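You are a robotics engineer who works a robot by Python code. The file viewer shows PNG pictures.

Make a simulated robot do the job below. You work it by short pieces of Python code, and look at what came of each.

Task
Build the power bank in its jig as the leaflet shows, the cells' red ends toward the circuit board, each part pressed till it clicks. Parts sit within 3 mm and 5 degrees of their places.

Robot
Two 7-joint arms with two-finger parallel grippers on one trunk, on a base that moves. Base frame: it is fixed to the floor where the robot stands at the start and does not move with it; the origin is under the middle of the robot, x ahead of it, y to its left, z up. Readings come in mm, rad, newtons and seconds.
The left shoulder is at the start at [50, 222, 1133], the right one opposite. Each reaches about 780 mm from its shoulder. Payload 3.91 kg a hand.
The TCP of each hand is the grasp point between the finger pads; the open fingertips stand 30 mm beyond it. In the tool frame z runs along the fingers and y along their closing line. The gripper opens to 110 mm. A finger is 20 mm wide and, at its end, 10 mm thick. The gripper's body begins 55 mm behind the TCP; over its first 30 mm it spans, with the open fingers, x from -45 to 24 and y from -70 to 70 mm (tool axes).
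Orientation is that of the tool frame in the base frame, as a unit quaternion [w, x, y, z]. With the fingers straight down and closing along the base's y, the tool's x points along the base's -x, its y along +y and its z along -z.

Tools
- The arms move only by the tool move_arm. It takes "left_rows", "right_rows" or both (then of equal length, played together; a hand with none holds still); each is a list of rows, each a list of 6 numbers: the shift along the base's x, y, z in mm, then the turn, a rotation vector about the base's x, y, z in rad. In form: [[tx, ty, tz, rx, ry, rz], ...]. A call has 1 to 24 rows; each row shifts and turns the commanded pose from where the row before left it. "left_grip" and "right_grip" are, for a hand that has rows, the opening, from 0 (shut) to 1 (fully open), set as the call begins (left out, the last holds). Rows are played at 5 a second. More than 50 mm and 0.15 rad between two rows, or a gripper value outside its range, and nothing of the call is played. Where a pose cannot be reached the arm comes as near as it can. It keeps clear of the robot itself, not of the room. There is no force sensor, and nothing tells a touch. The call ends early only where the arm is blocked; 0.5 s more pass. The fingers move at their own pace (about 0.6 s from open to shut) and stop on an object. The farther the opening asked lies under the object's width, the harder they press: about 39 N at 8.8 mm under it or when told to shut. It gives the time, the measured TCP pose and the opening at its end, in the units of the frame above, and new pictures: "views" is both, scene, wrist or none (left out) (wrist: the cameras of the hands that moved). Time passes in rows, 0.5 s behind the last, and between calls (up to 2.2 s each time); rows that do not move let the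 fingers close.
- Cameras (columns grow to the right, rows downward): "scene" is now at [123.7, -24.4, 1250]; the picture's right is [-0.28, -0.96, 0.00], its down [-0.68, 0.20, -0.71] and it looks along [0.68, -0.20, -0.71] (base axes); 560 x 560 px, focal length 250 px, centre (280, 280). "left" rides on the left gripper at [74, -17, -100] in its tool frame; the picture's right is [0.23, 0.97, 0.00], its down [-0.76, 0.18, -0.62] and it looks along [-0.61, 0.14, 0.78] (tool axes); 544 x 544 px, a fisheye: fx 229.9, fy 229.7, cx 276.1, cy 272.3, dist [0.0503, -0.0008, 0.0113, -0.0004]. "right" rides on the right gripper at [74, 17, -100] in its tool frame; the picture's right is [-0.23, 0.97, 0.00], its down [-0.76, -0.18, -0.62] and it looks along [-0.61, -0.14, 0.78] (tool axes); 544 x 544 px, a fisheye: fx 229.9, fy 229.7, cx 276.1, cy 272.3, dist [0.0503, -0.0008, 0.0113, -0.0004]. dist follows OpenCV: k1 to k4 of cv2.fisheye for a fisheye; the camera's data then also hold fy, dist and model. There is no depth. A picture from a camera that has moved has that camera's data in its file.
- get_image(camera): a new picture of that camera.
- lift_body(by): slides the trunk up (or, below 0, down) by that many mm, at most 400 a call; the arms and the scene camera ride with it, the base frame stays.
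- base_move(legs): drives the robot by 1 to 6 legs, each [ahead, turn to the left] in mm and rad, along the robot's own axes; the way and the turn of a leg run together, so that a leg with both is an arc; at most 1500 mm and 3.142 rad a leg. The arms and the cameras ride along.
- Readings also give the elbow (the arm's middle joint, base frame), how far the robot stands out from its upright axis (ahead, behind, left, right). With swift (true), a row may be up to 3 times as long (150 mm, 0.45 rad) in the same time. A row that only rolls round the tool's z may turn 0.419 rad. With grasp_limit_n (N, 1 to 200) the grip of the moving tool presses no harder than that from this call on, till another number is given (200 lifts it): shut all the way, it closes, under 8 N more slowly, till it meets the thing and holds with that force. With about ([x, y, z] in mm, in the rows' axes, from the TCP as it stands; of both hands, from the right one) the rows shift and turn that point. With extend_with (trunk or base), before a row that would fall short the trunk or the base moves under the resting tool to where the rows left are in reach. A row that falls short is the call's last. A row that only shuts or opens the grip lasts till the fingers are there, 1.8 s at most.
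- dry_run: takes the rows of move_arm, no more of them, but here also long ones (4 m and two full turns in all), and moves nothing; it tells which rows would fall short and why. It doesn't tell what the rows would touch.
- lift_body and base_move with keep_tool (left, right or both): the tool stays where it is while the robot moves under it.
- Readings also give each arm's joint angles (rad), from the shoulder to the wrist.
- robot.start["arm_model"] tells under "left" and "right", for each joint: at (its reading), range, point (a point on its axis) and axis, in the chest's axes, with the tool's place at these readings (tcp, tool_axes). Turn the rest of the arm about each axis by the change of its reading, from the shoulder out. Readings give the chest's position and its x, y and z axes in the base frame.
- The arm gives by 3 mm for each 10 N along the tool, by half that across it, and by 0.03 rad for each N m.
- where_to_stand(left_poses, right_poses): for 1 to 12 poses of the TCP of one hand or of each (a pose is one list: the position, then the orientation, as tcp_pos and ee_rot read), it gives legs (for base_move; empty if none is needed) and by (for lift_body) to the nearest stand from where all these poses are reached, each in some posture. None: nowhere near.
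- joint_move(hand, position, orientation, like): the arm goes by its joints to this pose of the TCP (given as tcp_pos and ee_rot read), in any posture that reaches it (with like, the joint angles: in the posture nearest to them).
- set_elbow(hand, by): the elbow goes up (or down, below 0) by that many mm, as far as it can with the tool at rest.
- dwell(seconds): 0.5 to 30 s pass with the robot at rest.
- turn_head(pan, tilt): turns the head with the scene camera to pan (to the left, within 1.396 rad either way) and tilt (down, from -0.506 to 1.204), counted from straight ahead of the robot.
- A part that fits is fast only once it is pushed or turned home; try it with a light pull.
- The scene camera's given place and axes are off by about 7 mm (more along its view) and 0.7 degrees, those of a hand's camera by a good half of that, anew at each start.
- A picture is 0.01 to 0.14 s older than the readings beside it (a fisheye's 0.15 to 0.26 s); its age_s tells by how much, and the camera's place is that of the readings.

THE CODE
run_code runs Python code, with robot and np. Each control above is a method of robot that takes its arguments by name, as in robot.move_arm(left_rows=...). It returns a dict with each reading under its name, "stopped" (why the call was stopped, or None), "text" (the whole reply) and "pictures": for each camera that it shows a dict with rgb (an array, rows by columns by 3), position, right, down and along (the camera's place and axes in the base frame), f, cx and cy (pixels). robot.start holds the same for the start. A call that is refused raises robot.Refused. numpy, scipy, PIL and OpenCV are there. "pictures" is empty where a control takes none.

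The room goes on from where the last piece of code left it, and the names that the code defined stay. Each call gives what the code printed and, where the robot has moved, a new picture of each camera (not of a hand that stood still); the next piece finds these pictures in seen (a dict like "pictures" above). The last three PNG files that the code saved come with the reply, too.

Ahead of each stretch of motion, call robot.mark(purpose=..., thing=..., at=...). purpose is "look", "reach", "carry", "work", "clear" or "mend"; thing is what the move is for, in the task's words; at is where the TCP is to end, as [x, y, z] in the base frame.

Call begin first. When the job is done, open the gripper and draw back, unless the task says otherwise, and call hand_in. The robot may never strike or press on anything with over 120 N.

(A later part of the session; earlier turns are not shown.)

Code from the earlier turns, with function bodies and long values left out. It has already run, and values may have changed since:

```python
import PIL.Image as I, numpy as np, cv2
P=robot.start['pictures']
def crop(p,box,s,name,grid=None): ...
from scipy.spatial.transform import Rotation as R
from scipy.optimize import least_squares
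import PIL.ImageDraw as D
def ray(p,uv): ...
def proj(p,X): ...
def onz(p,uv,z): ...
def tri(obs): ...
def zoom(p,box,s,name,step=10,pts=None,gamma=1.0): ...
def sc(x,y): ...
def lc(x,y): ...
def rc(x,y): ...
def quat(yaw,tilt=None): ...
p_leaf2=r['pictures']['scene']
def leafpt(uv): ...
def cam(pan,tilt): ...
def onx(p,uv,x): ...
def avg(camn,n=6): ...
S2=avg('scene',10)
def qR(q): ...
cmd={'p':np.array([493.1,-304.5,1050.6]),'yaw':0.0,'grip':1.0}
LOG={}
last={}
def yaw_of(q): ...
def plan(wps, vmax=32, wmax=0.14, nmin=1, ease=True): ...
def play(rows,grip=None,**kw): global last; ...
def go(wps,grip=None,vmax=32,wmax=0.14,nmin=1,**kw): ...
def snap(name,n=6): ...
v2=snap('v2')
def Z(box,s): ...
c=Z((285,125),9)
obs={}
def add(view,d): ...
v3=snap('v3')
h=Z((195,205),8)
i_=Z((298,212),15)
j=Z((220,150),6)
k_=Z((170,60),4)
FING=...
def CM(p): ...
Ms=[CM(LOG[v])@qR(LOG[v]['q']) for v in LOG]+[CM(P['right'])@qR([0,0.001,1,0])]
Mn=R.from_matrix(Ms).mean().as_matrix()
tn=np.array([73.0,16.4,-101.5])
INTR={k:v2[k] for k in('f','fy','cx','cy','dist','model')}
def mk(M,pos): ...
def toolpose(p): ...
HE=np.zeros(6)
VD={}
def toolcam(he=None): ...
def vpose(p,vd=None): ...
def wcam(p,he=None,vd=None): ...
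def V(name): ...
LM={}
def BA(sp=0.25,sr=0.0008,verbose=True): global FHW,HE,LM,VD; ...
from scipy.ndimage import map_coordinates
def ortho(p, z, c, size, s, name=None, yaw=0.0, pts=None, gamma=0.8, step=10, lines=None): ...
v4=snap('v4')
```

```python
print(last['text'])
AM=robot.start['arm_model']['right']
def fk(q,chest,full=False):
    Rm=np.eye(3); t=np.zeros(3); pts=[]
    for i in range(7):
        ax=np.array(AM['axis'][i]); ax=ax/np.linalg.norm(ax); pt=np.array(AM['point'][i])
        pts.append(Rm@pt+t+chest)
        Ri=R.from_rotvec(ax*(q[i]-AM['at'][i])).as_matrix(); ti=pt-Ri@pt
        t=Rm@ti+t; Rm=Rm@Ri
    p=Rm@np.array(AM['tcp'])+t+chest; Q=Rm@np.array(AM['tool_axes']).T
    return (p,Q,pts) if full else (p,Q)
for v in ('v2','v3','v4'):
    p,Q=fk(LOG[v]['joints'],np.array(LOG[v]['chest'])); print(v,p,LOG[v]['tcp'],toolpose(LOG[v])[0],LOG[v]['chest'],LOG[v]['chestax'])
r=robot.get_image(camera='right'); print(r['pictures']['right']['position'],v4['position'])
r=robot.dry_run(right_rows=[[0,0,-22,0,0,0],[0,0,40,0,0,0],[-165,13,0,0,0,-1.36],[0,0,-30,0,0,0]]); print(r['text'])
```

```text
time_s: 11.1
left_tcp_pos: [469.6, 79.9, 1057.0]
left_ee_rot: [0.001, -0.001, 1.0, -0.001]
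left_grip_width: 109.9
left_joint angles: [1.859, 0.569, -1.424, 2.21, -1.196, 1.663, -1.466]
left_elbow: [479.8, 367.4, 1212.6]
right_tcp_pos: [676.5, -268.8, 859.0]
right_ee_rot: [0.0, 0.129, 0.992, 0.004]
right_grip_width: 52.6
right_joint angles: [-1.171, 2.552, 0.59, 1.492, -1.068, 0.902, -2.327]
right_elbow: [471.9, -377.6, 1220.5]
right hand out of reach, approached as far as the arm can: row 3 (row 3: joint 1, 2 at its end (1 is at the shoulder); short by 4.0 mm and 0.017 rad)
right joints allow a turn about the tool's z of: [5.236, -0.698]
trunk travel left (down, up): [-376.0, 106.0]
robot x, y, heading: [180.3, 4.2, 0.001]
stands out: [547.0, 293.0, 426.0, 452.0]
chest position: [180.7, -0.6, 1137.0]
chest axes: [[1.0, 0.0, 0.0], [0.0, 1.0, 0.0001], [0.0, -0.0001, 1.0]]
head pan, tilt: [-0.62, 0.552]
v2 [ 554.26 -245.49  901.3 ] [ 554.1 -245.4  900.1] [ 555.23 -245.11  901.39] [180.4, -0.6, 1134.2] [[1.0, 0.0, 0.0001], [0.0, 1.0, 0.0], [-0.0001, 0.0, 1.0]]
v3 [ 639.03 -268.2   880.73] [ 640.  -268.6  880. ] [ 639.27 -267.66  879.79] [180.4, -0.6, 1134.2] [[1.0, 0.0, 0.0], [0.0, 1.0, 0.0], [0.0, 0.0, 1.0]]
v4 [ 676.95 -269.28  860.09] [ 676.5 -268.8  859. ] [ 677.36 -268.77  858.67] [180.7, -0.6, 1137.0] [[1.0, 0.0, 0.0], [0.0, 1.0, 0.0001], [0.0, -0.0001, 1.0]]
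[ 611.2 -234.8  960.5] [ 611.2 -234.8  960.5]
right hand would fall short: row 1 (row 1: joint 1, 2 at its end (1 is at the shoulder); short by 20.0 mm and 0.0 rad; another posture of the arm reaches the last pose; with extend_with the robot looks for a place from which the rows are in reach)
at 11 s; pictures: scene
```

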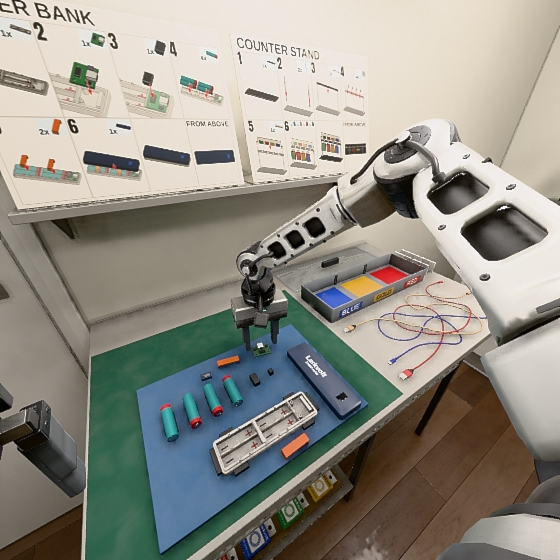

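```python
lo=np.array(AM['range'])[:,0];hi=np.array(AM['range'])[:,1]
def Qyaw(y): return (R.from_euler('z',y)*R.from_quat([0,1,0,0])).as_matrix()
def ik(p,yaw,q0,chest,wm=0.02):
    Qd=Qyaw(yaw)
    def f(q):
        pp,Q=fk(q,chest); m=np.minimum(q-lo,hi-q)
        return np.r_[(pp-p)/5,R.from_matrix(Q@Qd.T).as_rotvec()*40,wm*10*np.maximum(0.6-m,0),0.01*(q-q0)]
    s=least_squares(f,np.clip(q0,lo+1e-3,hi-1e-3),bounds=(lo,hi),max_nfev=60); q=s.x
    return q,np.linalg.norm(f(q)[:6]),np.minimum(q-lo,hi-q).min()
JOB=[('board',(680,-269,835),-16),('bplace',(513,-251,846),-93.6),('disp',(678,-135,836),-14),('cell1',(625,-45,846),-3.6),('cell2',(625,-82,846),-183.6),('cell4',(620,-160,846),-3.6),('cplace',(521,-125,850),-93.6),('clipfar',(690,-183,840),-16),('clipnear',(467,-202,840),0),('clipnear2',(467,-202,840),-180),('lid',(540,-328,840),-3.6),('lid2',(540,-328,840),-183.6),('high',(560,-200,900),-90)]
for cz in (1134,1030):
  for nm,q0 in (('A',np.array(v3['joints'])),('B',np.array([1.5,0.6,1.3,1.7,1.2,1.3,0.0])),('B2',np.array([1.5,0.6,1.3,1.7,-1.2,-1.3,0.0]))):
    print(cz,nm); ch=np.array([180.5,-0.5,cz])
    for n,p,y in JOB:
        best=None
        for q7 in ((q0[6]-np.radians(y),) if nm=='A' else (-2,0,2)):
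            qq=q0.copy(); qq[6]=q7
            o=ik(np.array(p),np.radians(y),qq,ch)
            if best is None or (o[1]-0.1*o[2])<(best[1]-0.1*best[2]): best=o
        print('  ',n,best[0],'err',round(best[1],2),'marg',round(best[2],2),'elb',fk(best[0],ch,True)[2][3].round(0))
```

```text
1134 A
   board [-1.15  2.57  0.5   1.54 -1.05  0.78 -2.3 ] err 2.97 marg 0.0 elb [ 470. -377. 1222.]
   bplace [-0.99  2.3   0.46  2.2  -1.63  0.83 -0.34] err 0.0 marg 0.16 elb [ 412. -439. 1230.]
   disp [-1.15  2.57  0.71  1.77 -1.3   0.74 -1.94] err 13.64 marg 0.0 elb [ 471. -374. 1225.]
   cell1 [-1.15  2.57  0.84  1.97 -1.43  0.74 -1.85] err 19.24 marg 0.0 elb [ 471. -372. 1227.]
   cell2 [-1.15  2.57  0.8   1.94 -1.41  0.77  1.24] err 14.58 marg 0.0 elb [ 471. -373. 1226.]
   cell4 [-1.15  2.57  0.71  1.86 -1.36  0.82 -2.02] err 5.3 marg 0.0 elb [ 471. -374. 1225.]
   cplace [-1.15  2.57  0.76  2.18 -1.59  0.86 -0.04] err 4.02 marg 0.0 elb [ 471. -373. 1225.]
   clipfar [-1.15  2.57  0.66  1.67 -1.22  0.77 -2.05] err 9.8 marg 0.0 elb [ 471. -374. 1224.]
   clipnear [-1.09  2.41  0.55  2.36 -1.82  0.85 -1.6 ] err 0.0 marg 0.06 elb [ 441. -414. 1224.]
   clipnear2 [-1.09  2.41  0.55  2.36 -1.82  0.85  1.54] err 0.0 marg 0.06 elb [ 441. -414. 1224.]
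   lid [-0.91  2.17  0.31  2.03 -1.5   0.82 -2.28] err 0.0 marg 0.25 elb [ 378. -465. 1226.]
   lid2 [-0.9   2.17  0.31  2.03 -1.5   0.82  0.86] err 0.0 marg 0.25 elb [ 378. -465. 1226.]
   high [-0.99  2.44  0.69  2.07 -1.37  0.97 -0.46] err 0.0 marg 0.13 elb [ 436. -405. 1250.]
1134 B
   board [ 1.85 -0.4   2.42  1.45  1.14  0.9   2.64] err 0.0 marg 0.0 elb [ 503. -119. 1196.]
   bplace [ 2.08 -0.4   2.57  2.15  1.52  0.81 -2.99] err 6.86 marg 0.0 elb [ 481. -116. 1255.]
   disp [ 1.78 -0.4   2.57  1.09  0.92  1.11  3.  ] err 10.95 marg 0.0 elb [ 506. -116. 1177.]
   cell1 [ 1.63 -0.4   2.57  0.74  0.89  1.4   3.  ] err 23.76 marg 0.0 elb [ 509. -116. 1135.]
   cell2 [ 1.69 -0.4   2.57  0.86  0.86  1.36 -0.13] err 21.55 marg 0.0 elb [ 509. -116. 1150.]
   cell4 [ 1.92 -0.4   2.57  1.48  1.1   1.06  2.47] err 14.48 marg 0.0 elb [ 498. -116. 1212.]
   cplace [ 2.01 -0.4   2.57  1.99  1.46  1.11 -2.83] err 25.0 marg 0.0 elb [ 490. -116. 1237.]
   clipfar [ 1.86 -0.4   2.57  1.25  0.94  0.98  2.93] err 5.31 marg 0.0 elb [ 502. -116. 1197.]
   clipnear [ 2.05 -0.4   2.57  2.32  1.72  0.94  1.4 ] err 14.29 marg 0.0 elb [ 485. -116. 1247.]
   clipnear2 [ 2.05 -0.4   2.57  2.32  1.72  0.94 -1.74] err 14.28 marg 0.0 elb [ 485. -116. 1247.]
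   lid [ 1.98 -0.37  2.44  2.03  1.48  0.78  1.76] err 0.0 marg 0.03 elb [ 495. -128. 1233.]
   lid2 [ 1.98 -0.37  2.44  2.03  1.48  0.78 -1.39] err 0.0 marg 0.04 elb [ 495. -128. 1234.]
   high [ 2.2  -0.4   2.57  1.95  1.2   0.99 -2.68] err 13.34 marg 0.0 elb [ 466. -116. 1283.]
1134 B2
   board [ 1.85 -0.4   2.42  1.45 -2.   -0.91 -0.5 ] err 0.0 marg 0.0 elb [ 503. -119. 1196.]
   bplace [ 2.08 -0.4   2.57  2.15 -1.62 -0.81  0.15] err 6.81 marg 0.0 elb [ 481. -116. 1255.]
   disp [ 1.78 -0.4   2.57  1.07 -2.24 -1.12 -0.1 ] err 10.88 marg 0.0 elb [ 506. -116. 1175.]
   cell1 [ 1.35 -0.4   2.57  0.03 -2.63 -1.69  0.46] err 20.75 marg 0.0 elb [ 498. -116. 1057.]
   cell2 [ 1.69 -0.4   2.57  0.87 -2.28 -1.35  3.  ] err 21.51 marg 0.0 elb [ 509. -116. 1151.]
   cell4 [ 1.92 -0.4   2.57  1.48 -2.04 -1.06 -0.67] err 14.44 marg 0.0 elb [ 498. -116. 1212.]
   cplace [ 2.01 -0.4   2.57  1.99 -1.68 -1.11  0.31] err 24.95 marg 0.0 elb [ 490. -116. 1237.]
   clipfar [ 1.86 -0.4   2.57  1.25 -2.2  -0.98 -0.21] err 5.27 marg 0.0 elb [ 502. -116. 1197.]
   clipnear [ 2.05 -0.4   2.57  2.32 -1.43 -0.94 -1.74] err 14.24 marg 0.0 elb [ 485. -116. 1247.]
   clipnear2 [ 2.05 -0.4   2.57  2.32 -1.43 -0.94  1.4 ] err 14.23 marg 0.0 elb [ 485. -116. 1247.]
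   lid [ 1.98 -0.37  2.44  2.03 -1.67 -0.78 -1.39] err 0.0 marg 0.03 elb [ 495. -128. 1233.]
   lid2 [ 1.98 -0.37  2.44  2.03 -1.67 -0.78  1.76] err 0.0 marg 0.03 elb [ 495. -128. 1233.]
   high [ 2.2  -0.4   2.57  1.95 -1.94 -0.99  0.46] err 13.3 marg 0.0 elb [ 466. -116. 1283.]
1030 A
   board [-1.03  2.48  0.7   1.52 -1.08  1.12 -2.3 ] err 0.0 marg 0.08 elb [ 448. -395. 1141.]
   bplace [-0.71  2.16  0.59  2.27 -1.35  1.14 -0.5 ] err 0.0 marg 0.24 elb [ 356. -464. 1151.]
   disp [-1.15  2.57  0.99  1.66 -1.24  1.12 -1.97] err 6.01 marg 0.0 elb [ 471. -371. 1125.]
   cell1 [-1.15  2.57  1.11  1.9  -1.31  1.07 -1.87] err 12.31 marg 0.0 elb [ 471. -370. 1127.]
   cell2 [-1.15  2.57  1.09  1.86 -1.3   1.13  1.22] err 7.48 marg 0.0 elb [ 471. -370. 1127.]
   cell4 [-1.04  2.57  0.89  1.8  -1.19  1.14 -2.09] err 0.0 marg 0.0 elb [ 460. -372. 1149.]
   cplace [-0.95  2.57  0.92  2.18 -1.26  1.08 -0.15] err 0.0 marg 0.0 elb [ 447. -371. 1171.]
   clipfar [-1.15  2.57  0.94  1.53 -1.19  1.18 -2.08] err 2.21 marg 0.0 elb [ 471. -371. 1124.]
   clipnear [-0.78  2.26  0.7   2.45 -1.4   1.08 -1.84] err 0.0 marg 0.07 elb [ 381. -444. 1161.]
   clipnear2 [-0.78  2.26  0.69  2.45 -1.4   1.08  1.31] err 0.0 marg 0.07 elb [ 381. -444. 1161.]
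   lid [-0.6   2.02  0.41  2.1  -1.36  1.2  -2.37] err 0.0 marg 0.42 elb [ 322. -488. 1131.]
   lid2 [-0.6   2.02  0.41  2.1  -1.36  1.2   0.77] err 0.0 marg 0.42 elb [ 322. -488. 1131.]
   high [-0.79  2.36  0.85  2.06 -1.15  1.24 -0.56] err 0.0 marg 0.21 elb [ 397. -423. 1175.]
1030 B
   board [ 2.12 -0.4   2.47  1.52  0.94  1.03  2.72] err 0.0 marg 0.0 elb [ 476. -118. 1163.]
   bplace [ 2.46 -0.4   2.57  2.22  1.1   0.88 -2.71] err 7.05 marg 0.0 elb [ 419. -116. 1236.]
   disp [ 2.02 -0.4   2.57  1.15  0.87  1.31  3.  ] err 12.49 marg 0.0 elb [ 488. -116. 1136.]
   cell1 [ 1.87 -0.4   2.57  0.78  0.88  1.62  3.  ] err 25.82 marg 0.0 elb [ 501. -116. 1096.]
   cell2 [ 1.94 -0.4   2.57  0.95  0.85  1.56 -0.16] err 23.32 marg 0.0 elb [ 496. -116. 1116.]
   cell4 [ 2.18 -0.4   2.57  1.54  0.96  1.24  2.53] err 15.54 marg 0.0 elb [ 468. -116. 1176.]
   cplace [ 2.38 -0.4   2.57  2.12  1.2   1.18 -2.7 ] err 25.5 marg 0.0 elb [ 434. -116. 1220.]
   clipfar [ 2.09 -0.4   2.57  1.3   0.85  1.18  2.96] err 6.5 marg 0.0 elb [ 480. -116. 1154.]
   clipnear [ 2.5  -0.4   2.57  2.44  1.27  0.92  1.68] err 14.11 marg 0.0 elb [ 410. -116. 1243.]
   clipnear2 [ 2.5  -0.4   2.57  2.44  1.27  0.92 -1.46] err 14.1 marg 0.0 elb [ 410. -116. 1243.]
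   lid [ 2.36 -0.34  2.47  2.1   1.03  0.81  2.02] err 0.0 marg 0.06 elb [ 443. -134. 1220.]
   lid2 [ 2.36 -0.34  2.48  2.1   1.03  0.81 -1.12] err 0.0 marg 0.06 elb [ 442. -135. 1221.]
   high [ 2.5  -0.4   2.57  1.95  0.92  1.16 -2.47] err 13.31 marg 0.0 elb [ 411. -116. 1243.]
1030 B2
   board [ 2.12 -0.4   2.47  1.52 -2.2  -1.03 -0.42] err 0.0 marg 0.0 elb [ 476. -118. 1163.]
   bplace [ 2.46 -0.4   2.57  2.22 -2.04 -0.88  0.43] err 7.0 marg 0.0 elb [ 419. -116. 1236.]
   disp [ 2.01 -0.4   2.57  1.12 -2.3  -1.32 -0.1 ] err 12.41 marg 0.0 elb [ 490. -116. 1133.]
   cell1 [ 1.57 -0.4   2.57  0.03 -2.53 -1.92  0.45] err 22.59 marg 0.0 elb [ 509. -116. 1013.]
   cell2 [ 1.94 -0.4   2.57  0.95 -2.29 -1.56  2.99] err 23.28 marg 0.0 elb [ 496. -116. 1116.]
   cell4 [ 2.18 -0.4   2.57  1.54 -2.18 -1.24 -0.61] err 15.49 marg 0.0 elb [ 468. -116. 1176.]
   cplace [ 2.38 -0.4   2.57  2.12 -1.95 -1.18  0.44] err 25.45 marg 0.0 elb [ 434. -116. 1221.]
   clipfar [ 2.09 -0.4   2.57  1.3  -2.29 -1.18 -0.18] err 6.46 marg 0.0 elb [ 480. -116. 1154.]
   clipnear [ 2.5  -0.4   2.57  2.44 -1.87 -0.92 -1.46] err 14.06 marg 0.0 elb [ 410. -116. 1243.]
   clipnear2 [ 2.5  -0.4   2.57  2.44 -1.87 -0.91  1.68] err 14.05 marg 0.0 elb [ 410. -116. 1243.]
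   lid [ 2.37 -0.33  2.49  2.1   1.02  0.8   2.03] err 0.0 marg 0.07 elb [ 441. -138. 1223.]
   lid2 [ 2.35 -0.35  2.47  2.1  -2.1  -0.82  2.02] err 0.0 marg 0.06 elb [ 443. -133. 1219.]
   high [ 2.5  -0.4   2.57  1.95 -2.22 -1.16  0.67] err 13.26 marg 0.0 elb [ 411. -116. 1243.]
at 11 s; pictures: none, as the robot has not moved
```

```python
for cz in (1134,1060):
  for nm,q0 in (('C',np.array([1.3,0.6,-1.8,1.7,-1.2,1.2,-2.0])),('C2',np.array([1.3,0.6,-1.8,1.7,1.9,-1.2,1.1]))):
    print(cz,nm); ch=np.array([180.5,-0.5,cz])
    for n,p,y in JOB:
        qq=q0.copy(); qq[6]=q0[6]-np.radians(y); qq[6]=(qq[6]+np.pi)%(2*np.pi)-np.pi
        best=ik(np.array(p),np.radians(y),qq,ch)
        print('  ',n,best[0],'err',round(best[1],2),'marg',round(best[2],2),'elb',fk(best[0],ch,True)[2][3].round(0))
```

```text
1134 C
   board [ 1.53  0.79 -1.88  1.45 -1.56  1.23 -2.2 ] err 0.0 marg 0.68 elb [ 453. -420. 1120.]
   bplace [ 1.52  1.15 -1.89  2.2  -1.81  1.29 -0.42] err 0.0 marg 0.31 elb [ 369. -487. 1121.]
   disp [ 1.51  0.49 -1.85  1.43 -1.58  1.26 -1.95] err 0.0 marg 0.72 elb [ 501. -346. 1113.]
   cell1 [ 1.5   0.34 -1.8   1.56 -1.64  1.32 -1.83] err 0.0 marg 0.69 elb [ 517. -302. 1110.]
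   cell2 [ 1.51  0.45 -1.81  1.63 -1.65  1.31  1.27] err 0.0 marg 0.7 elb [ 506. -334. 1112.]
   cell4 [ 1.56  0.67 -1.88  1.75 -1.64  1.26 -1.99] err 0.0 marg 0.69 elb [ 475. -393. 1125.]
   cplace [ 1.53  0.69 -1.87  2.12 -1.78  1.31 -0.05] err 0.0 marg 0.39 elb [ 471. -398. 1118.]
   clipfar [ 1.53  0.58 -1.86  1.41 -1.55  1.26 -2.04] err 0.0 marg 0.7 elb [ 489. -370. 1119.]
   clipnear [ 1.47  1.04 -1.92  2.36 -1.92  1.31 -1.76] err 0.0 marg 0.15 elb [ 396. -470. 1111.]
   clipnear2 [ 1.44  1.05 -1.88  2.36 -1.93  1.33  1.37] err 0.0 marg 0.15 elb [ 394. -471. 1106.]
   lid [ 1.47  1.3  -1.83  2.03 -1.76  1.27 -2.31] err 0.0 marg 0.48 elb [ 329. -504. 1119.]
   lid2 [ 1.54  1.29 -1.9   2.03 -1.75  1.25  0.83] err 0.0 marg 0.48 elb [ 331. -503. 1124.]
   high [ 1.62  0.93 -1.79  2.07 -1.63  1.4  -0.43] err 0.0 marg 0.44 elb [ 424. -450. 1140.]
1134 C2
   board [ 1.48  0.8  -1.8   1.45  1.54 -1.27  0.94] err 0.0 marg 0.73 elb [ 451. -422. 1110.]
   bplace [ 1.15  1.17 -1.47  2.2   1.27 -1.44  2.68] err 0.0 marg 0.31 elb [ 355. -488. 1080.]
   disp [ 1.41  0.51 -1.69  1.43  1.46 -1.36  1.18] err 0.0 marg 0.65 elb [ 496. -350. 1089.]
   cell1 [ 1.47  0.34 -1.76  1.56  1.47 -1.35  1.3 ] err 0.0 marg 0.66 elb [ 516. -304. 1101.]
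   cell2 [ 1.44  0.46 -1.72  1.63  1.44 -1.37 -1.88] err 0.0 marg 0.64 elb [ 503. -337. 1096.]
   cell4 [ 1.45  0.69 -1.74  1.75  1.44 -1.35  1.14] err 0.0 marg 0.66 elb [ 470. -397. 1102.]
   cplace [ 1.09  0.71 -1.39  2.12  1.2  -1.64  3.  ] err 0.0 marg 0.01 elb [ 444. -403. 1028.]
   clipfar [ 1.45  0.6  -1.73  1.4   1.51 -1.33  1.1 ] err 0.0 marg 0.68 elb [ 485. -374. 1100.]
   clipnear [ 1.42  1.05 -1.86  2.36  1.21 -1.34  1.37] err 0.0 marg 0.15 elb [ 393. -471. 1103.]
   clipnear2 [ 1.43  1.05 -1.87  2.36  1.21 -1.33 -1.77] err 0.0 marg 0.15 elb [ 393. -471. 1104.]
   lid [ 1.45  1.3  -1.81  2.03  1.38 -1.27  0.83] err 0.0 marg 0.48 elb [ 329. -504. 1118.]
   lid2 [ 1.46  1.3  -1.81  2.03  1.38 -1.27 -2.31] err 0.0 marg 0.48 elb [ 329. -504. 1118.]
   high [ 1.58  0.94 -1.74  2.07  1.5  -1.43  2.71] err 0.0 marg 0.29 elb [ 423. -450. 1132.]
1060 C
   board [ 1.66  0.83 -1.81  1.51 -1.5   1.4  -2.19] err 0.0 marg 0.61 elb [ 445. -429. 1074.]
   bplace [ 1.8   1.18 -1.92  2.26 -1.59  1.41 -0.44] err 0.0 marg 0.25 elb [ 359. -491. 1083.]
   disp [ 1.66  0.52 -1.81  1.49 -1.48  1.38 -1.95] err 0.0 marg 0.63 elb [ 498. -354. 1079.]
   cell1 [ 1.67  0.35 -1.78  1.62 -1.48  1.39 -1.83] err 0.0 marg 0.62 elb [ 515. -307. 1086.]
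   cell2 [ 1.68  0.47 -1.79  1.69 -1.49  1.39  1.26] err 0.0 marg 0.62 elb [ 504. -339. 1086.]
   cell4 [ 1.68  0.71 -1.8   1.8  -1.52  1.4  -2.  ] err 0.0 marg 0.6 elb [ 468. -401. 1083.]
   cplace [ 1.7   0.72 -1.79  2.18 -1.56  1.41 -0.06] err 0.0 marg 0.34 elb [ 466. -404. 1087.]
   clipfar [ 1.65  0.62 -1.79  1.47 -1.49  1.4  -2.03] err 0.0 marg 0.6 elb [ 484. -380. 1076.]
   clipnear [ 1.72  1.08 -1.87  2.44 -1.65  1.41 -1.78] err 0.0 marg 0.07 elb [ 388. -475. 1078.]
   clipnear2 [ 1.72  1.08 -1.87  2.44 -1.65  1.41  1.36] err 0.0 marg 0.07 elb [ 388. -475. 1078.]
   lid [ 1.83  1.33 -1.97  2.09 -1.59  1.41 -2.33] err 0.0 marg 0.42 elb [ 318. -507. 1075.]
   lid2 [ 1.83  1.33 -1.97  2.09 -1.59  1.41  0.81] err 0.0 marg 0.42 elb [ 318. -507. 1075.]
   high [ 1.98  0.91 -1.95  2.08 -1.37  1.41 -0.47] err 0.0 marg 0.44 elb [ 415. -446. 1132.]
1060 C2
   board [ 1.65  0.83 -1.8   1.51  1.63 -1.4   0.95] err 0.0 marg 0.6 elb [ 445. -430. 1072.]
   bplace [ 1.78  1.18 -1.9   2.26  1.55 -1.42  2.7 ] err 0.0 marg 0.25 elb [ 359. -491. 1081.]
   disp [ 1.64  0.53 -1.78  1.49  1.64 -1.4   1.2 ] err 0.0 marg 0.61 elb [ 498. -355. 1073.]
   cell1 [ 1.66  0.35 -1.77  1.62  1.65 -1.4   1.31] err 0.0 marg 0.6 elb [ 516. -308. 1083.]
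   cell2 [ 1.67  0.47 -1.78  1.69  1.64 -1.4  -1.88] err 0.0 marg 0.61 elb [ 504. -340. 1083.]
   cell4 [ 1.68  0.71 -1.79  1.8   1.62 -1.41  1.14] err 0.0 marg 0.6 elb [ 469. -401. 1082.]
   cplace [ 1.01  0.63 -1.03  2.18  1.29 -1.96  3.  ] err 0.0 marg 0.0 elb [ 448. -384.  935.]
   clipfar [ 1.62  0.62 -1.75  1.46  1.63 -1.43  1.11] err 0.0 marg 0.58 elb [ 484. -380. 1069.]
   clipnear [ 1.72  1.07 -1.87  2.44  1.49 -1.41  1.36] err 0.0 marg 0.07 elb [ 388. -475. 1078.]
   clipnear2 [ 1.72  1.07 -1.87  2.44  1.49 -1.41 -1.78] err 0.0 marg 0.07 elb [ 388. -475. 1078.]
   lid [ 1.83  1.33 -1.97  2.09  1.55 -1.41  0.81] err 0.0 marg 0.42 elb [ 319. -507. 1075.]
   lid2 [ 1.83  1.33 -1.97  2.09  1.55 -1.41 -2.33] err 0.0 marg 0.42 elb [ 319. -507. 1075.]
   high [ 2.02  0.9  -2.    2.08  1.78 -1.38  2.67] err 0.0 marg 0.33 elb [ 414. -444. 1140.]
at 11 s; pictures: none, as the robot has not moved
```

```python
print('shelf corner',tri([(S2,(10,218)),(p_leaf2,(170+163/6,230+838/6)),(P['scene'],(149,93))]))
ch=np.array([180.5,-0.5,1136])
for ps,pe in [((660,-275,940),(679,-269,920)),((600,-330,950),(679,-269,920)),((560,-380,960),(679,-269,920))]:
    qa,e1,m1=ik(np.array(ps),np.radians(-16),np.array(v4['joints']),ch); qb,e2,m2=ik(np.array(pe),np.radians(-16),np.array([1.53,0.79,-1.88,1.45,-1.56,1.23,-2.2]),ch)
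    print(qa,e1,m1,qb,e2)
    for t in np.linspace(0,1,7):
        p,Q,pts=fk(qa+(qb-qa)*t,ch,True); print('  ',p.round(0),Q[:,2],pts[3].round(0),pts[5].round(0))
```

```text
shelf corner (array([ 853.96,   62.93, 1153.15]), [array([-0.3, -1.3]), array([0.5, 0.6]), array([-0.5,  0.4])])
[-0.99  2.43  0.67  1.62 -1.11  1.11 -2.26] 0.0006579483341865592 0.13642594948485076 [ 1.69  0.83 -1.83  1.52 -1.48  1.41 -2.19] 5.30173084352411e-07
   [ 660. -275.  940.] [ 0.  0. -1.] [ 434. -408. 1251.] [ 660. -275. 1130.]
   [ 627. -453.  997.] [ 0.1  -0.1  -0.99] [ 335. -467. 1272.] [ 608. -434. 1185.]
   [ 560. -535.  972.] [ 0.11 -0.   -0.99] [ 259. -506. 1226.] [ 539. -535. 1160.]
   [ 543. -512.  900.] [ 0.1   0.2  -0.98] [ 244. -520. 1149.] [ 524. -550. 1085.]
   [ 582. -421.  855.] [ 0.03  0.34 -0.94] [ 293. -511. 1090.] [ 575. -486. 1033.]
   [ 634. -321.  865.] [-0.04  0.29 -0.96] [ 376. -479. 1090.] [ 642. -377. 1047.]
   [ 679. -269.  920.] [-0.  0. -1.] [ 444. -430. 1156.] [ 679. -269. 1110.]
[-0.77  2.19  0.52  1.85 -1.22  1.14 -2.28] 0.00039327423155393395 0.3800729422099369 [ 1.69  0.83 -1.83  1.52 -1.48  1.41 -2.19] 5.30173084352411e-07
   [ 600. -330.  950.] [ 0.  0. -1.] [ 368. -460. 1253.] [ 600. -330. 1140.]
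   [ 573. -440.  964.] [ 0.07  0.01 -1.  ] [ 290. -497. 1237.] [ 561. -442. 1153.]
   [ 546. -475.  929.] [ 0.09  0.14 -0.99] [ 248. -517. 1180.] [ 529. -501. 1116.]
   [ 554. -440.  880.] [ 0.07  0.29 -0.95] [ 258. -519. 1116.] [ 540. -495. 1061.]
   [ 592. -365.  857.] [ 0.01  0.37 -0.93] [ 314. -503. 1079.] [ 591. -435. 1034.]
   [ 636. -296.  872.] [-0.05  0.28 -0.96] [ 387. -473. 1091.] [ 645. -349. 1054.]
   [ 679. -269.  920.] [-0.  0. -1.] [ 444. -430. 1156.] [ 679. -269. 1110.]
[-0.53  1.97  0.36  1.93 -1.31  1.27 -2.37] 3.0298611066003597e-05 0.5786513633020636 [ 1.69  0.83 -1.83  1.52 -1.48  1.41 -2.19] 5.30173084352411e-07
   [ 560. -380.  960.] [-0.  0. -1.] [ 308. -495. 1231.] [ 560. -380. 1150.]
   [ 543. -434.  945.] [ 0.04  0.09 -1.  ] [ 260. -514. 1193.] [ 535. -451. 1134.]
   [ 541. -434.  907.] [ 0.05  0.23 -0.97] [ 249. -520. 1138.] [ 531. -477. 1092.]
   [ 563. -391.  874.] [ 0.03  0.34 -0.94] [ 278. -514. 1091.] [ 558. -456. 1052.]
   [ 600. -330.  863.] [-0.03  0.36 -0.93] [ 334. -495. 1073.] [ 605. -399. 1040.]
   [ 638. -282.  878.] [-0.06  0.25 -0.97] [ 398. -466. 1095.] [ 649. -329. 1062.]
   [ 679. -269.  920.] [-0.  0. -1.] [ 444. -430. 1156.] [ 679. -269. 1110.]
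at 11 s; pictures: none, as the robot has not moved
```

```python
robot.mark(purpose="mend",thing="arm posture at its joint limit, for the circuit board",at=[679,-269,950])
go([[655,-285,910,np.radians(-16)],[600,-330,965,np.radians(-16)]],vmax=45)
qb,_,_=ik(np.array([679,-269,950.]),np.radians(-16),np.array([1.53,0.79,-1.88,1.45,-1.56,1.23,-2.2]),ch)
try:
    r=robot.joint_move(hand="right",position=[679,-269,950],orientation=quat(np.radians(-16)),like=[float(x) for x in qb]); last=r
    cmd['p']=np.array([679,-269,950.]); cmd['yaw']=np.radians(-16)
    print(r['text'])
    v5=snap('v5'); print(toolpose(v5)[0]-v5['cmd'])
except robot.Refused as e: print('refused',e)
```

```text
t 12.4 cmd [ 600. -330.  965.] -16.0 meas [ 596.2 -330.1  969.1] d [-3.8 -0.1  4.1] yaw -14.82 zaxis [0.0022, 0.0017] w 52.6 q [-0.658, 2.234, 0.424, 1.862, -1.138, 1.126, -2.337]
time_s: 17.5
left_tcp_pos: [469.7, 80.0, 1057.3]
left_ee_rot: [0.001, -0.001, 1.0, -0.001]
left_grip_width: 109.9
left_joint angles: [1.864, 0.569, -1.421, 2.204, -1.189, 1.667, -1.468]
left_elbow: [476.9, 368.0, 1209.5]
right_tcp_pos: [679.9, -269.7, 949.5]
right_ee_rot: [0.0, 0.138, 0.99, 0.001]
right_grip_width: 52.6
right_joint angles: [1.784, 0.831, -1.866, 1.524, -1.419, 1.442, -2.204]
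right_elbow: [443.4, -429.7, 1173.9]
trunk travel left (down, up): [-376.0, 106.0]
robot x, y, heading: [180.3, 4.2, 0.001]
stands out: [547.0, 293.0, 427.0, 498.0]
chest position: [180.1, -0.3, 1133.8]
chest axes: [[1.0, 0.0, 0.0], [0.0, 1.0, 0.0], [0.0, 0.0, 1.0]]
head pan, tilt: [-0.62, 0.552]
v5 cam in tool [  73.69   16.48 -100.65]
[ 0.28 -0.38 -1.36]
at 18 s; pictures: scene, right
```

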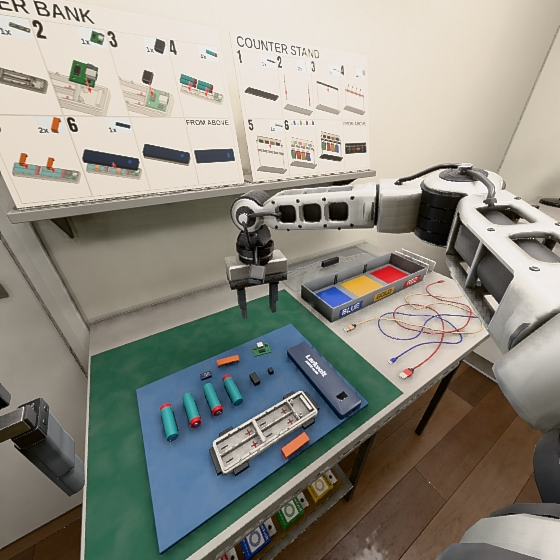

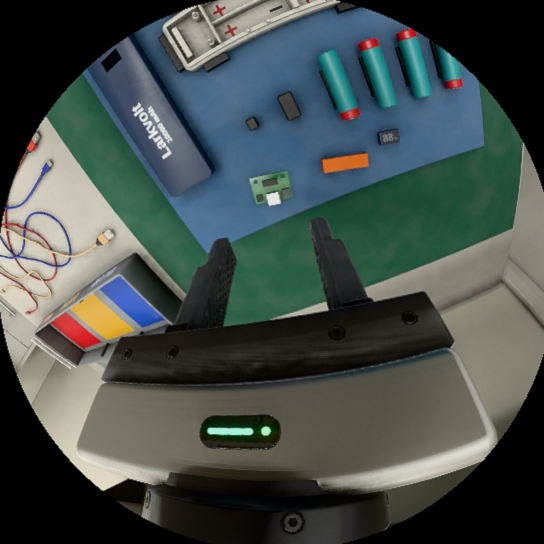

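```python
m=Z((225,170),11)
add('v4',dict(hA=m(252,550),hB=m(688,467),bA=m(143,503),bB=m(773,383),bC=m(838,793),bD=m(267,889),uA=m(417,760),uB=m(612,721),uC=m(653,896),uD=m(460,930),k1=m(320,797),k2=m(735,726)))
FING.append((52.6,1,1,m(927,543)))
zoom(v5,(240,160,305,215),17,'a.png',step=5)
zoom(v5,(155,0,315,135),8,'b.png')
zoom(v4,(115,0,330,150),6,'c.png')
```

```text
at 18 s; pictures: a.png, b.png, c.png
```

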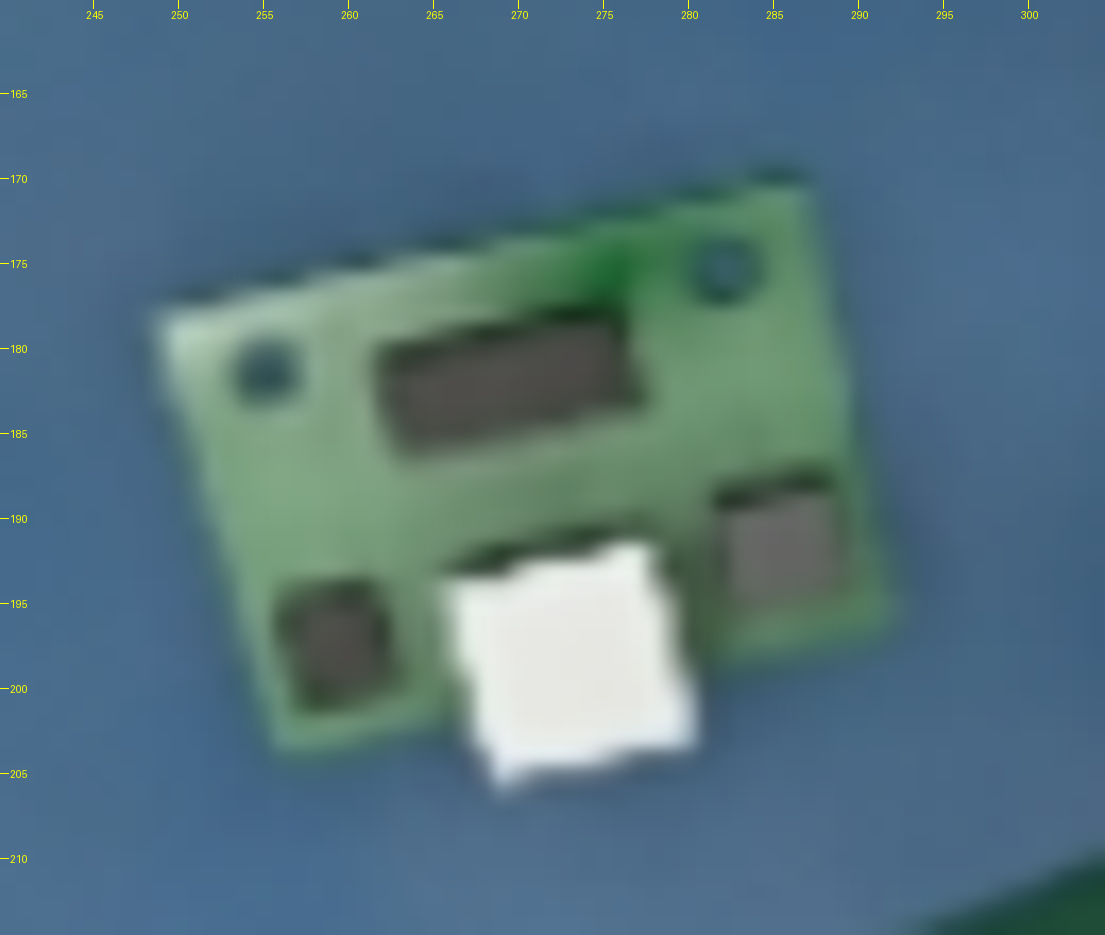

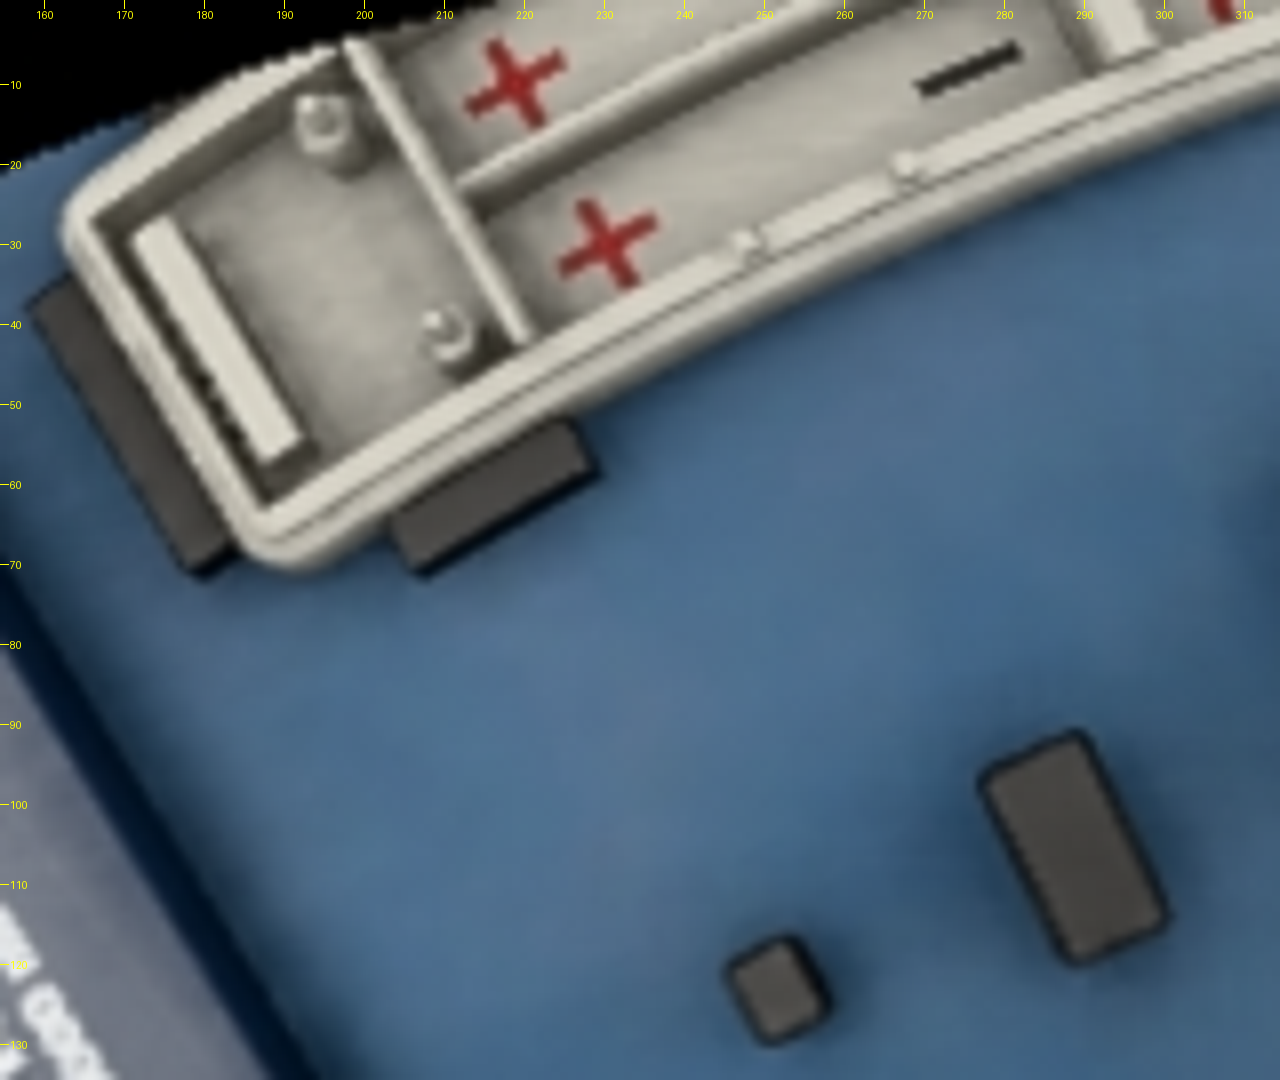

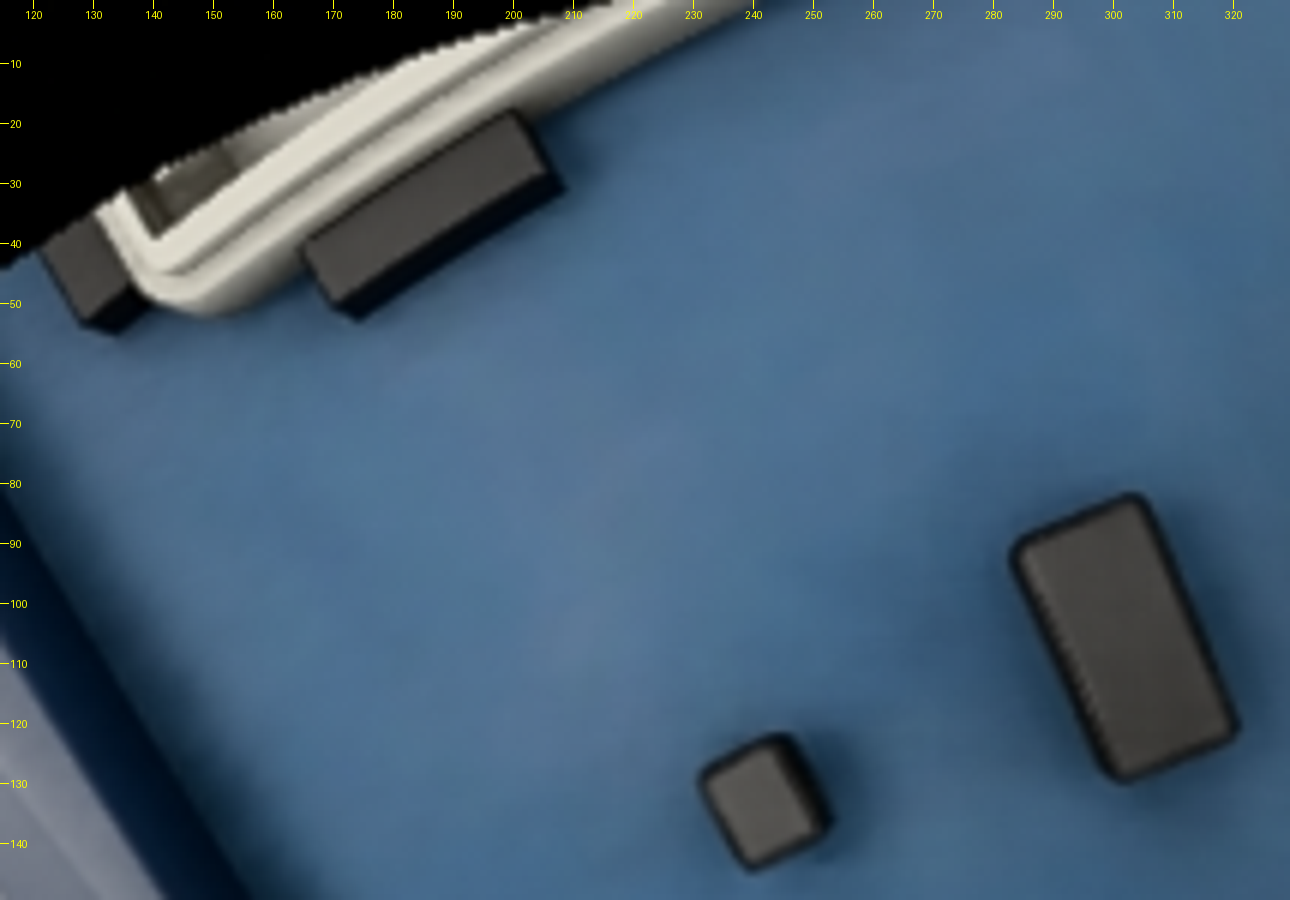

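```python
a=Z((240,160),17);b=Z((155,0),8);c=Z((115,0),6)
add('v5',dict(hA=a(267,372),hB=a(724,272),bA=a(152,315),bB=a(808,183),bC=a(902,630),bD=a(278,766),uA=a(446,583),uB=a(652,538),uC=a(700,744),uD=a(490,786),k1=a(340,648),k2=a(782,547),sock=a(512,388),
 pA=b(515,83),pB=b(607,244),mB=b(969,70),l1=b(130,238),l2=b(166,214),l3=b(304,437),l4=b(266,464),j1=b(418,568),j2=b(592,465),j3=b(191,570),inA=b(86,224),inB=b(265,515),sm=b(776,991),bg=b(1073,848)))
add('v4',dict(j1=c(338,303),j2=c(549,170),j3=c(85,321),inB=c(156,238),sm=c(760,805),bg=c(1125,637)))
BA(sp=0.5,sr=0.002)
```

```text
HE [0.03 3.18 4.13] [-0.62 -0.32  0.36] sd [0.49 0.59 0.41] [0.2  0.2  0.14] hw 9.19
v1 rms 0.25 vd [0.3  0.08 0.1 ] [ 0.   -0.08  0.03] []
v2 rms 0.21 vd [-0.2  -0.47 -0.31] [-0.01 -0.01 -0.05] [('sm', [-0.2, 0.8])]
v3 rms 0.19 vd [-0.27 -0.76 -0.1 ] [-0.    0.03 -0.08] [('sm', [-1.1, -0.1])]
v4 rms 0.14 vd [-0.02  0.69  0.21] [0.   0.02 0.29] []
v5 rms 0.16 vd [0.2  0.34 0.08] [ 0.04 -0.   -0.1 ] []
fing [[-0.1, 0.2], [-0.1, 0.0], [0.1, -0.4], [0.1, 0.2], [0.2, 0.0], [0.4, -0.4], [-0.6, 0.0], [-0.1, 0.2]]
pA [ 503.51 -221.04  807.02] [0.51 0.58 1.05]
pB [ 525.96 -222.59  807.22] [0.49 0.56 1.02]
pC [ 508.19 -149.38  808.72] [1.09 2.24 5.39]
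pD [ 530.63 -150.52  807.77] [0.57 0.75 1.21]
mA [ 506.1  -177.67  809.89] [0.91 1.38 4.62]
mB [ 528.86 -178.73  807.69] [0.52 0.63 1.08]
mC [ 510.86 -106.65  810.58] [1.1  2.84 4.64]
mD [ 532.6  -108.72  811.67] [1.9  3.71 6.15]
pegA [ 498.66 -240.37  821.17] [0.5  0.55 1.09]
pegB [ 527.85 -242.31  821.34] [0.48 0.53 1.22]
l1 [ 495.72 -264.7   815.98] [0.49 0.56 0.99]
l2 [ 496.26 -259.81  815.97] [0.48 0.56 0.99]
l3 [ 528.17 -261.63  816.91] [0.45 0.54 0.96]
l4 [ 528.03 -266.77  816.83] [0.45 0.55 0.96]
hA [ 665.48 -280.24  807.35] [0.67 0.68 1.26]
hB [ 673.84 -252.79  807.28] [0.72 0.64 1.34]
bA [ 658.79 -284.35  807.9 ] [0.63 0.68 1.24]
bB [ 671.39 -245.55  806.82] [0.74 0.63 1.4 ]
bC [ 700.08 -254.34  807.57] [1.07 0.69 1.82]
bD [ 688.98 -293.87  805.92] [0.92 0.82 1.68]
uA [ 682.27 -277.35  811.03] [0.78 0.68 1.3 ]
uB [ 685.65 -264.51  811.87] [0.8  0.66 1.38]
uC [ 698.48 -268.19  813.19] [0.9  0.68 1.37]
uD [ 694.72 -281.05  812.84] [0.86 0.71 1.36]
k1 [ 683.4  -285.77  807.64] [0.78 0.72 1.34]
k2 [ 690.54 -257.89  810.47] [0.83 0.66 1.36]
sock [ 673.67 -267.74  809.24] [0.81 0.66 1.34]
j1 [ 546.95 -260.45  810.54] [0.46 0.55 0.93]
j2 [ 548.52 -237.44  810.68] [0.46 0.54 0.89]
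j3 [ 530.48 -281.98  810.44] [0.48 0.58 0.97]
inA [ 490.88 -267.35  815.62] [0.52 0.58 1.08]
inB [ 532.35 -269.92  815.94] [0.46 0.55 0.92]
sm [ 612.85 -251.51  815.03] [0.47 0.57 1.24]
bg [ 615.02 -213.93  815.13] [0.48 0.57 1.  ]
at 18 s; pictures: none, as the robot has not moved
```

```python
robot.mark(purpose="reach",thing="circuit board",at=[679.6,-269.3,834.5])
go([[679.6,-269.3,839,np.radians(-17)]],vmax=28)
v6=snap('v6'); t,Q=toolpose(v6); print(t,t-v6['cmd'],Q[:,2].round(4).tolist())
zoom(v6,(215,185,335,285),10,'a.png',step=5)
```

```text
t 19.0 cmd [ 679.6 -269.3  839. ] -17.0 meas [ 678.6 -268.7  838.5] d [-1.   0.6 -0.5] yaw -16.8 zaxis [0.0003, 0.002] w 52.6 q [1.585, 0.785, -1.946, 1.461, -1.517, 1.21, -2.183]
v6 cam in tool [  73.13   17.1  -100.54]
[ 678.33 -268.34  837.45] [-1.27  0.96 -1.55] [-0.002, 0.0005, -1.0]
at 19 s; pictures: scene, right, a.png
```

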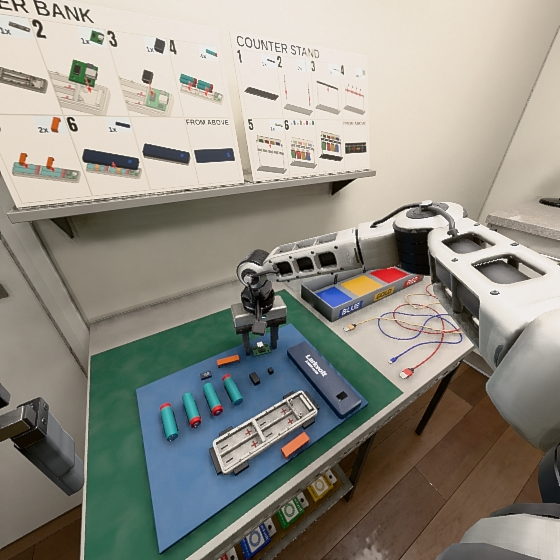

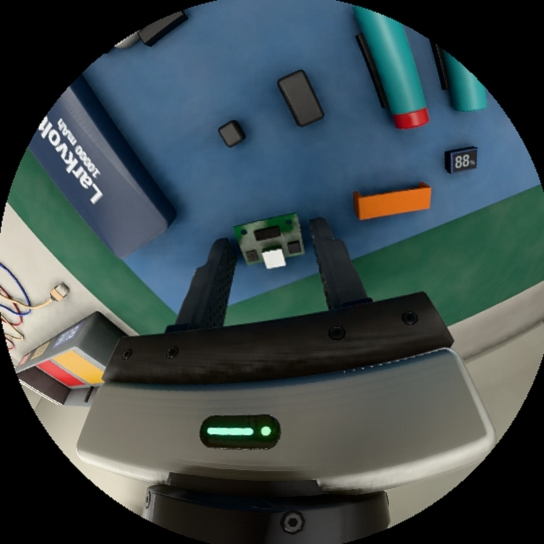

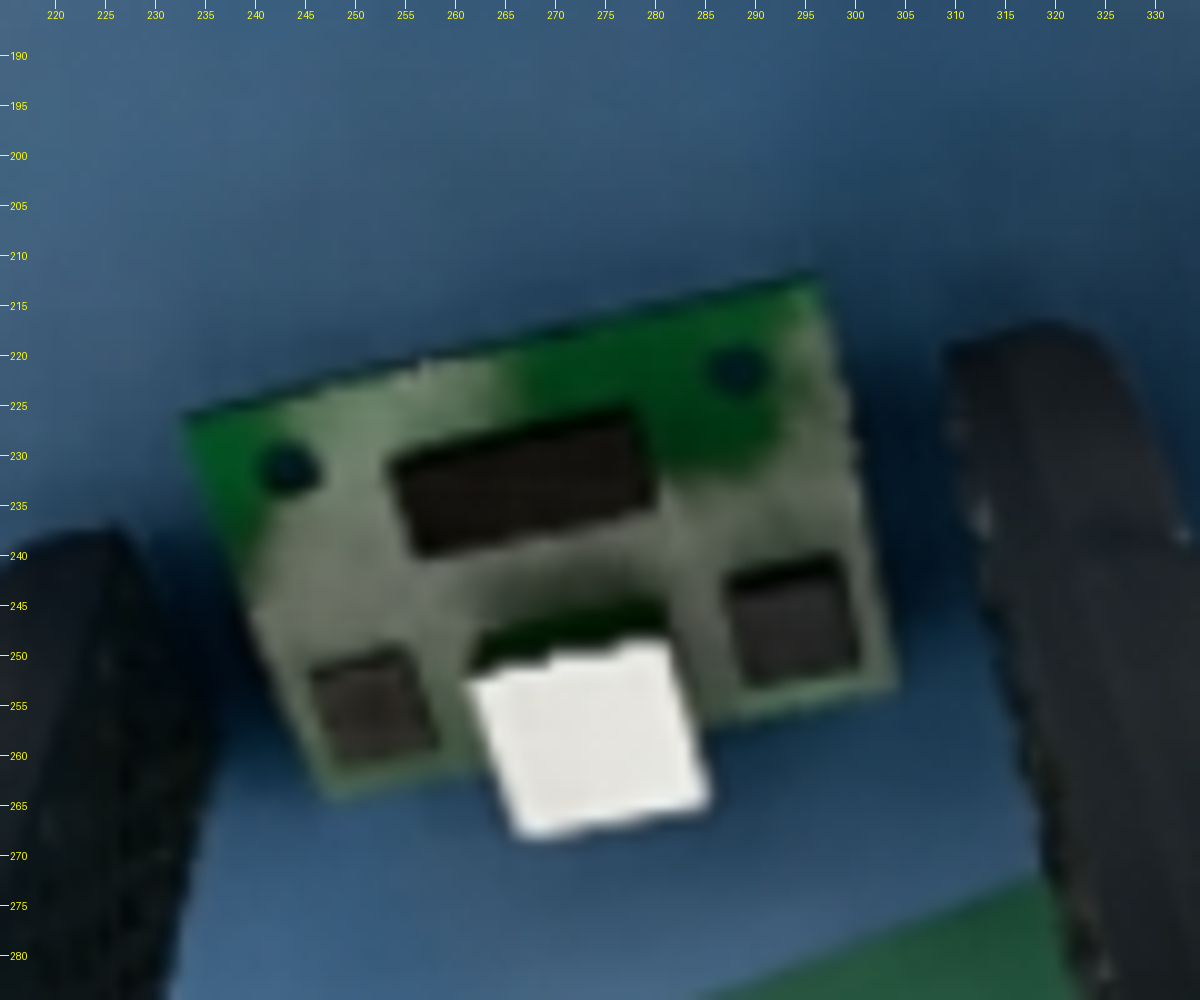

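```python
a=Z((215,185),10)
add('v6',dict(hA=a(289,469),hB=a(738,370),bA=a(179,421),bB=a(820,277),bC=a(899,690),bD=a(324,803),uA=a(466,682),uB=a(667,636),uC=a(712,803),uD=a(519,842),k1=a(374,711),k2=a(797,630)))
FING.append((52.6,1,-1,a(121,526)))
BA(sp=0.5,sr=0.002,verbose=False)
t,Q=vpose(v6,VD['v6'])
for k in ('hA','hB','bA','bB','bC','bD','uA','uB','uC','uD','k1','k2'): print(k,LM[k],Q.T@(LM[k]-t))
```

```text
HE [-0.23  3.11  4.07] [-0.65 -0.22  0.34] sd [0.48 0.5  0.39] [0.17 0.19 0.12] hw 9.18
v1 rms 0.26 vd [0.37 0.1  0.12] [ 0.01 -0.1   0.02] []
v2 rms 0.21 vd [-0.32 -0.34 -0.26] [-0.   -0.   -0.05] [('sm', [-0.2, 0.8])]
v3 rms 0.19 vd [-0.47 -0.58 -0.16] [-0.    0.03 -0.09] [('sm', [-1.1, -0.1])]
v4 rms 0.13 vd [-0.26  0.88  0.1 ] [0.   0.03 0.28] []
v5 rms 0.17 vd [ 0.1   0.42 -0.01] [ 0.04  0.   -0.1 ] []
v6 rms 0.22 vd [ 0.95 -0.22  0.18] [-0.   -0.    0.02] []
fing [[-0.2, 0.2], [-0.2, 0.1], [0.1, -0.4], [0.1, 0.2], [0.1, 0.0], [0.3, -0.4], [-0.6, 0.0], [-0.2, 0.2], [0.6, -0.1]]
hA [ 665.2  -280.    807.17] [ 10.07 -15.05  30.48]
hB [ 673.7  -252.53  806.92] [ 9.95 13.71 30.73]
bA [ 658.68 -284.11  807.37] [ 15.11 -20.88  30.3 ]
bB [ 671.06 -245.28  806.61] [14.59 19.87 31.05]
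bC [ 699.67 -254.17  807.65] [-15.37  19.71  29.95]
bD [ 688.67 -293.6   805.89] [-16.35 -21.21  31.71]
uA [ 682.01 -277.16  811.09] [-5.17 -7.43 26.54]
uB [ 685.41 -264.29  811.88] [-4.67  5.87 25.74]
uC [ 698.15 -267.97  812.96] [-17.92   6.07  24.64]
uD [ 694.47 -280.83  812.58] [-18.16  -7.32  25.02]
k1 [ 683.19 -285.55  807.41] [ -8.76 -15.11  30.21]
k2 [ 690.47 -257.61  810.02] [-7.57 13.73 27.6 ]
at 19 s; pictures: none, as the robot has not moved
```

```python
def tp():
    p=robot.get_image(camera='right')['pictures']['right']; t,Q=toolpose(p)
    print('  tool',t,'d',t-cmd['p'],'yaw',round(np.degrees(np.arctan2(-Q[0,1],Q[1,1])),2),'zax',Q[:2,2].round(4).tolist()); return t
def rel(dx=0,dy=0,dz=0,dyaw=0,n=1,grip=None,**kw):
    return play([[dx/n,dy/n,dz/n,0,0,dyaw/n] for _ in range(n)],grip,**kw)
rel(0.2,-0.7,-3.6,n=2); tp()
```

```text
t 19.6 cmd [ 679.8 -270.   835.4] -17.0 meas [ 678.9 -269.   838.4] d [-0.9  1.   3. ] yaw -16.8 zaxis [0.0, 0.0] w 52.6 q [1.583, 0.785, -1.944, 1.459, -1.518, 1.21, -2.185]
  tool [ 678.58 -268.72  837.37] d [-1.22  1.28  1.97] yaw -16.99 zax [-0.0004, -0.0]
at 20 s; pictures: scene
```

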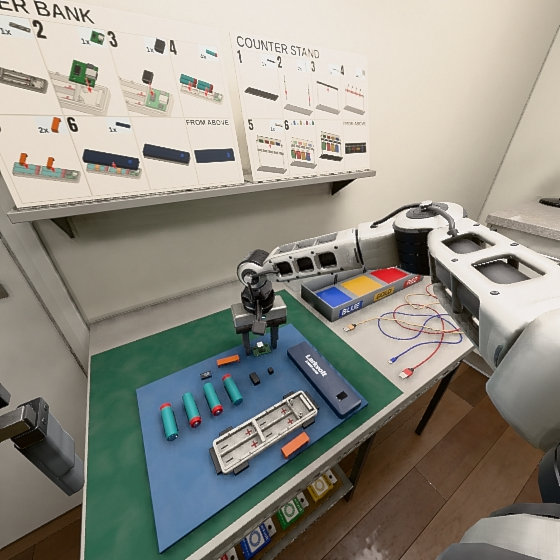

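```python
rel(0,0,2.8,n=1)
tp()
r=rel(n=1,grip=0.0,grasp_limit_n=12); tp()
v7=snap('v7')
zoom(v7,(215,185,335,285),10,'a.png',step=5,gamma=0.7)
```

```text
t 20.2 cmd [ 679.8 -270.   838.2] -17.0 meas [ 679.5 -269.4  837.5] d [-0.3  0.6 -0.7] yaw -16.8 zaxis [0.0003, 0.002] w 52.6 q [1.583, 0.784, -1.944, 1.456, -1.517, 1.211, -2.189]
  tool [ 680.52 -269.75  837.4 ] d [ 0.72  0.25 -0.8 ] yaw -16.91 zax [-0.0005, 0.0017]
t 21.3 cmd [ 679.8 -270.   838.2] -17.0 meas [ 679.5 -269.5  837.5] d [-0.3  0.5 -0.7] yaw -16.8 zaxis [0.0, 0.0] w 40.1 q [1.583, 0.785, -1.944, 1.457, -1.518, 1.21, -2.187]
  tool [ 680.55 -269.85  837.32] d [ 0.75  0.15 -0.88] yaw -16.93 zax [0.0009, 0.001]
v7 cam in tool [  71.91   16.42 -101.3 ]
at 21 s; pictures: scene, right, a.png
```

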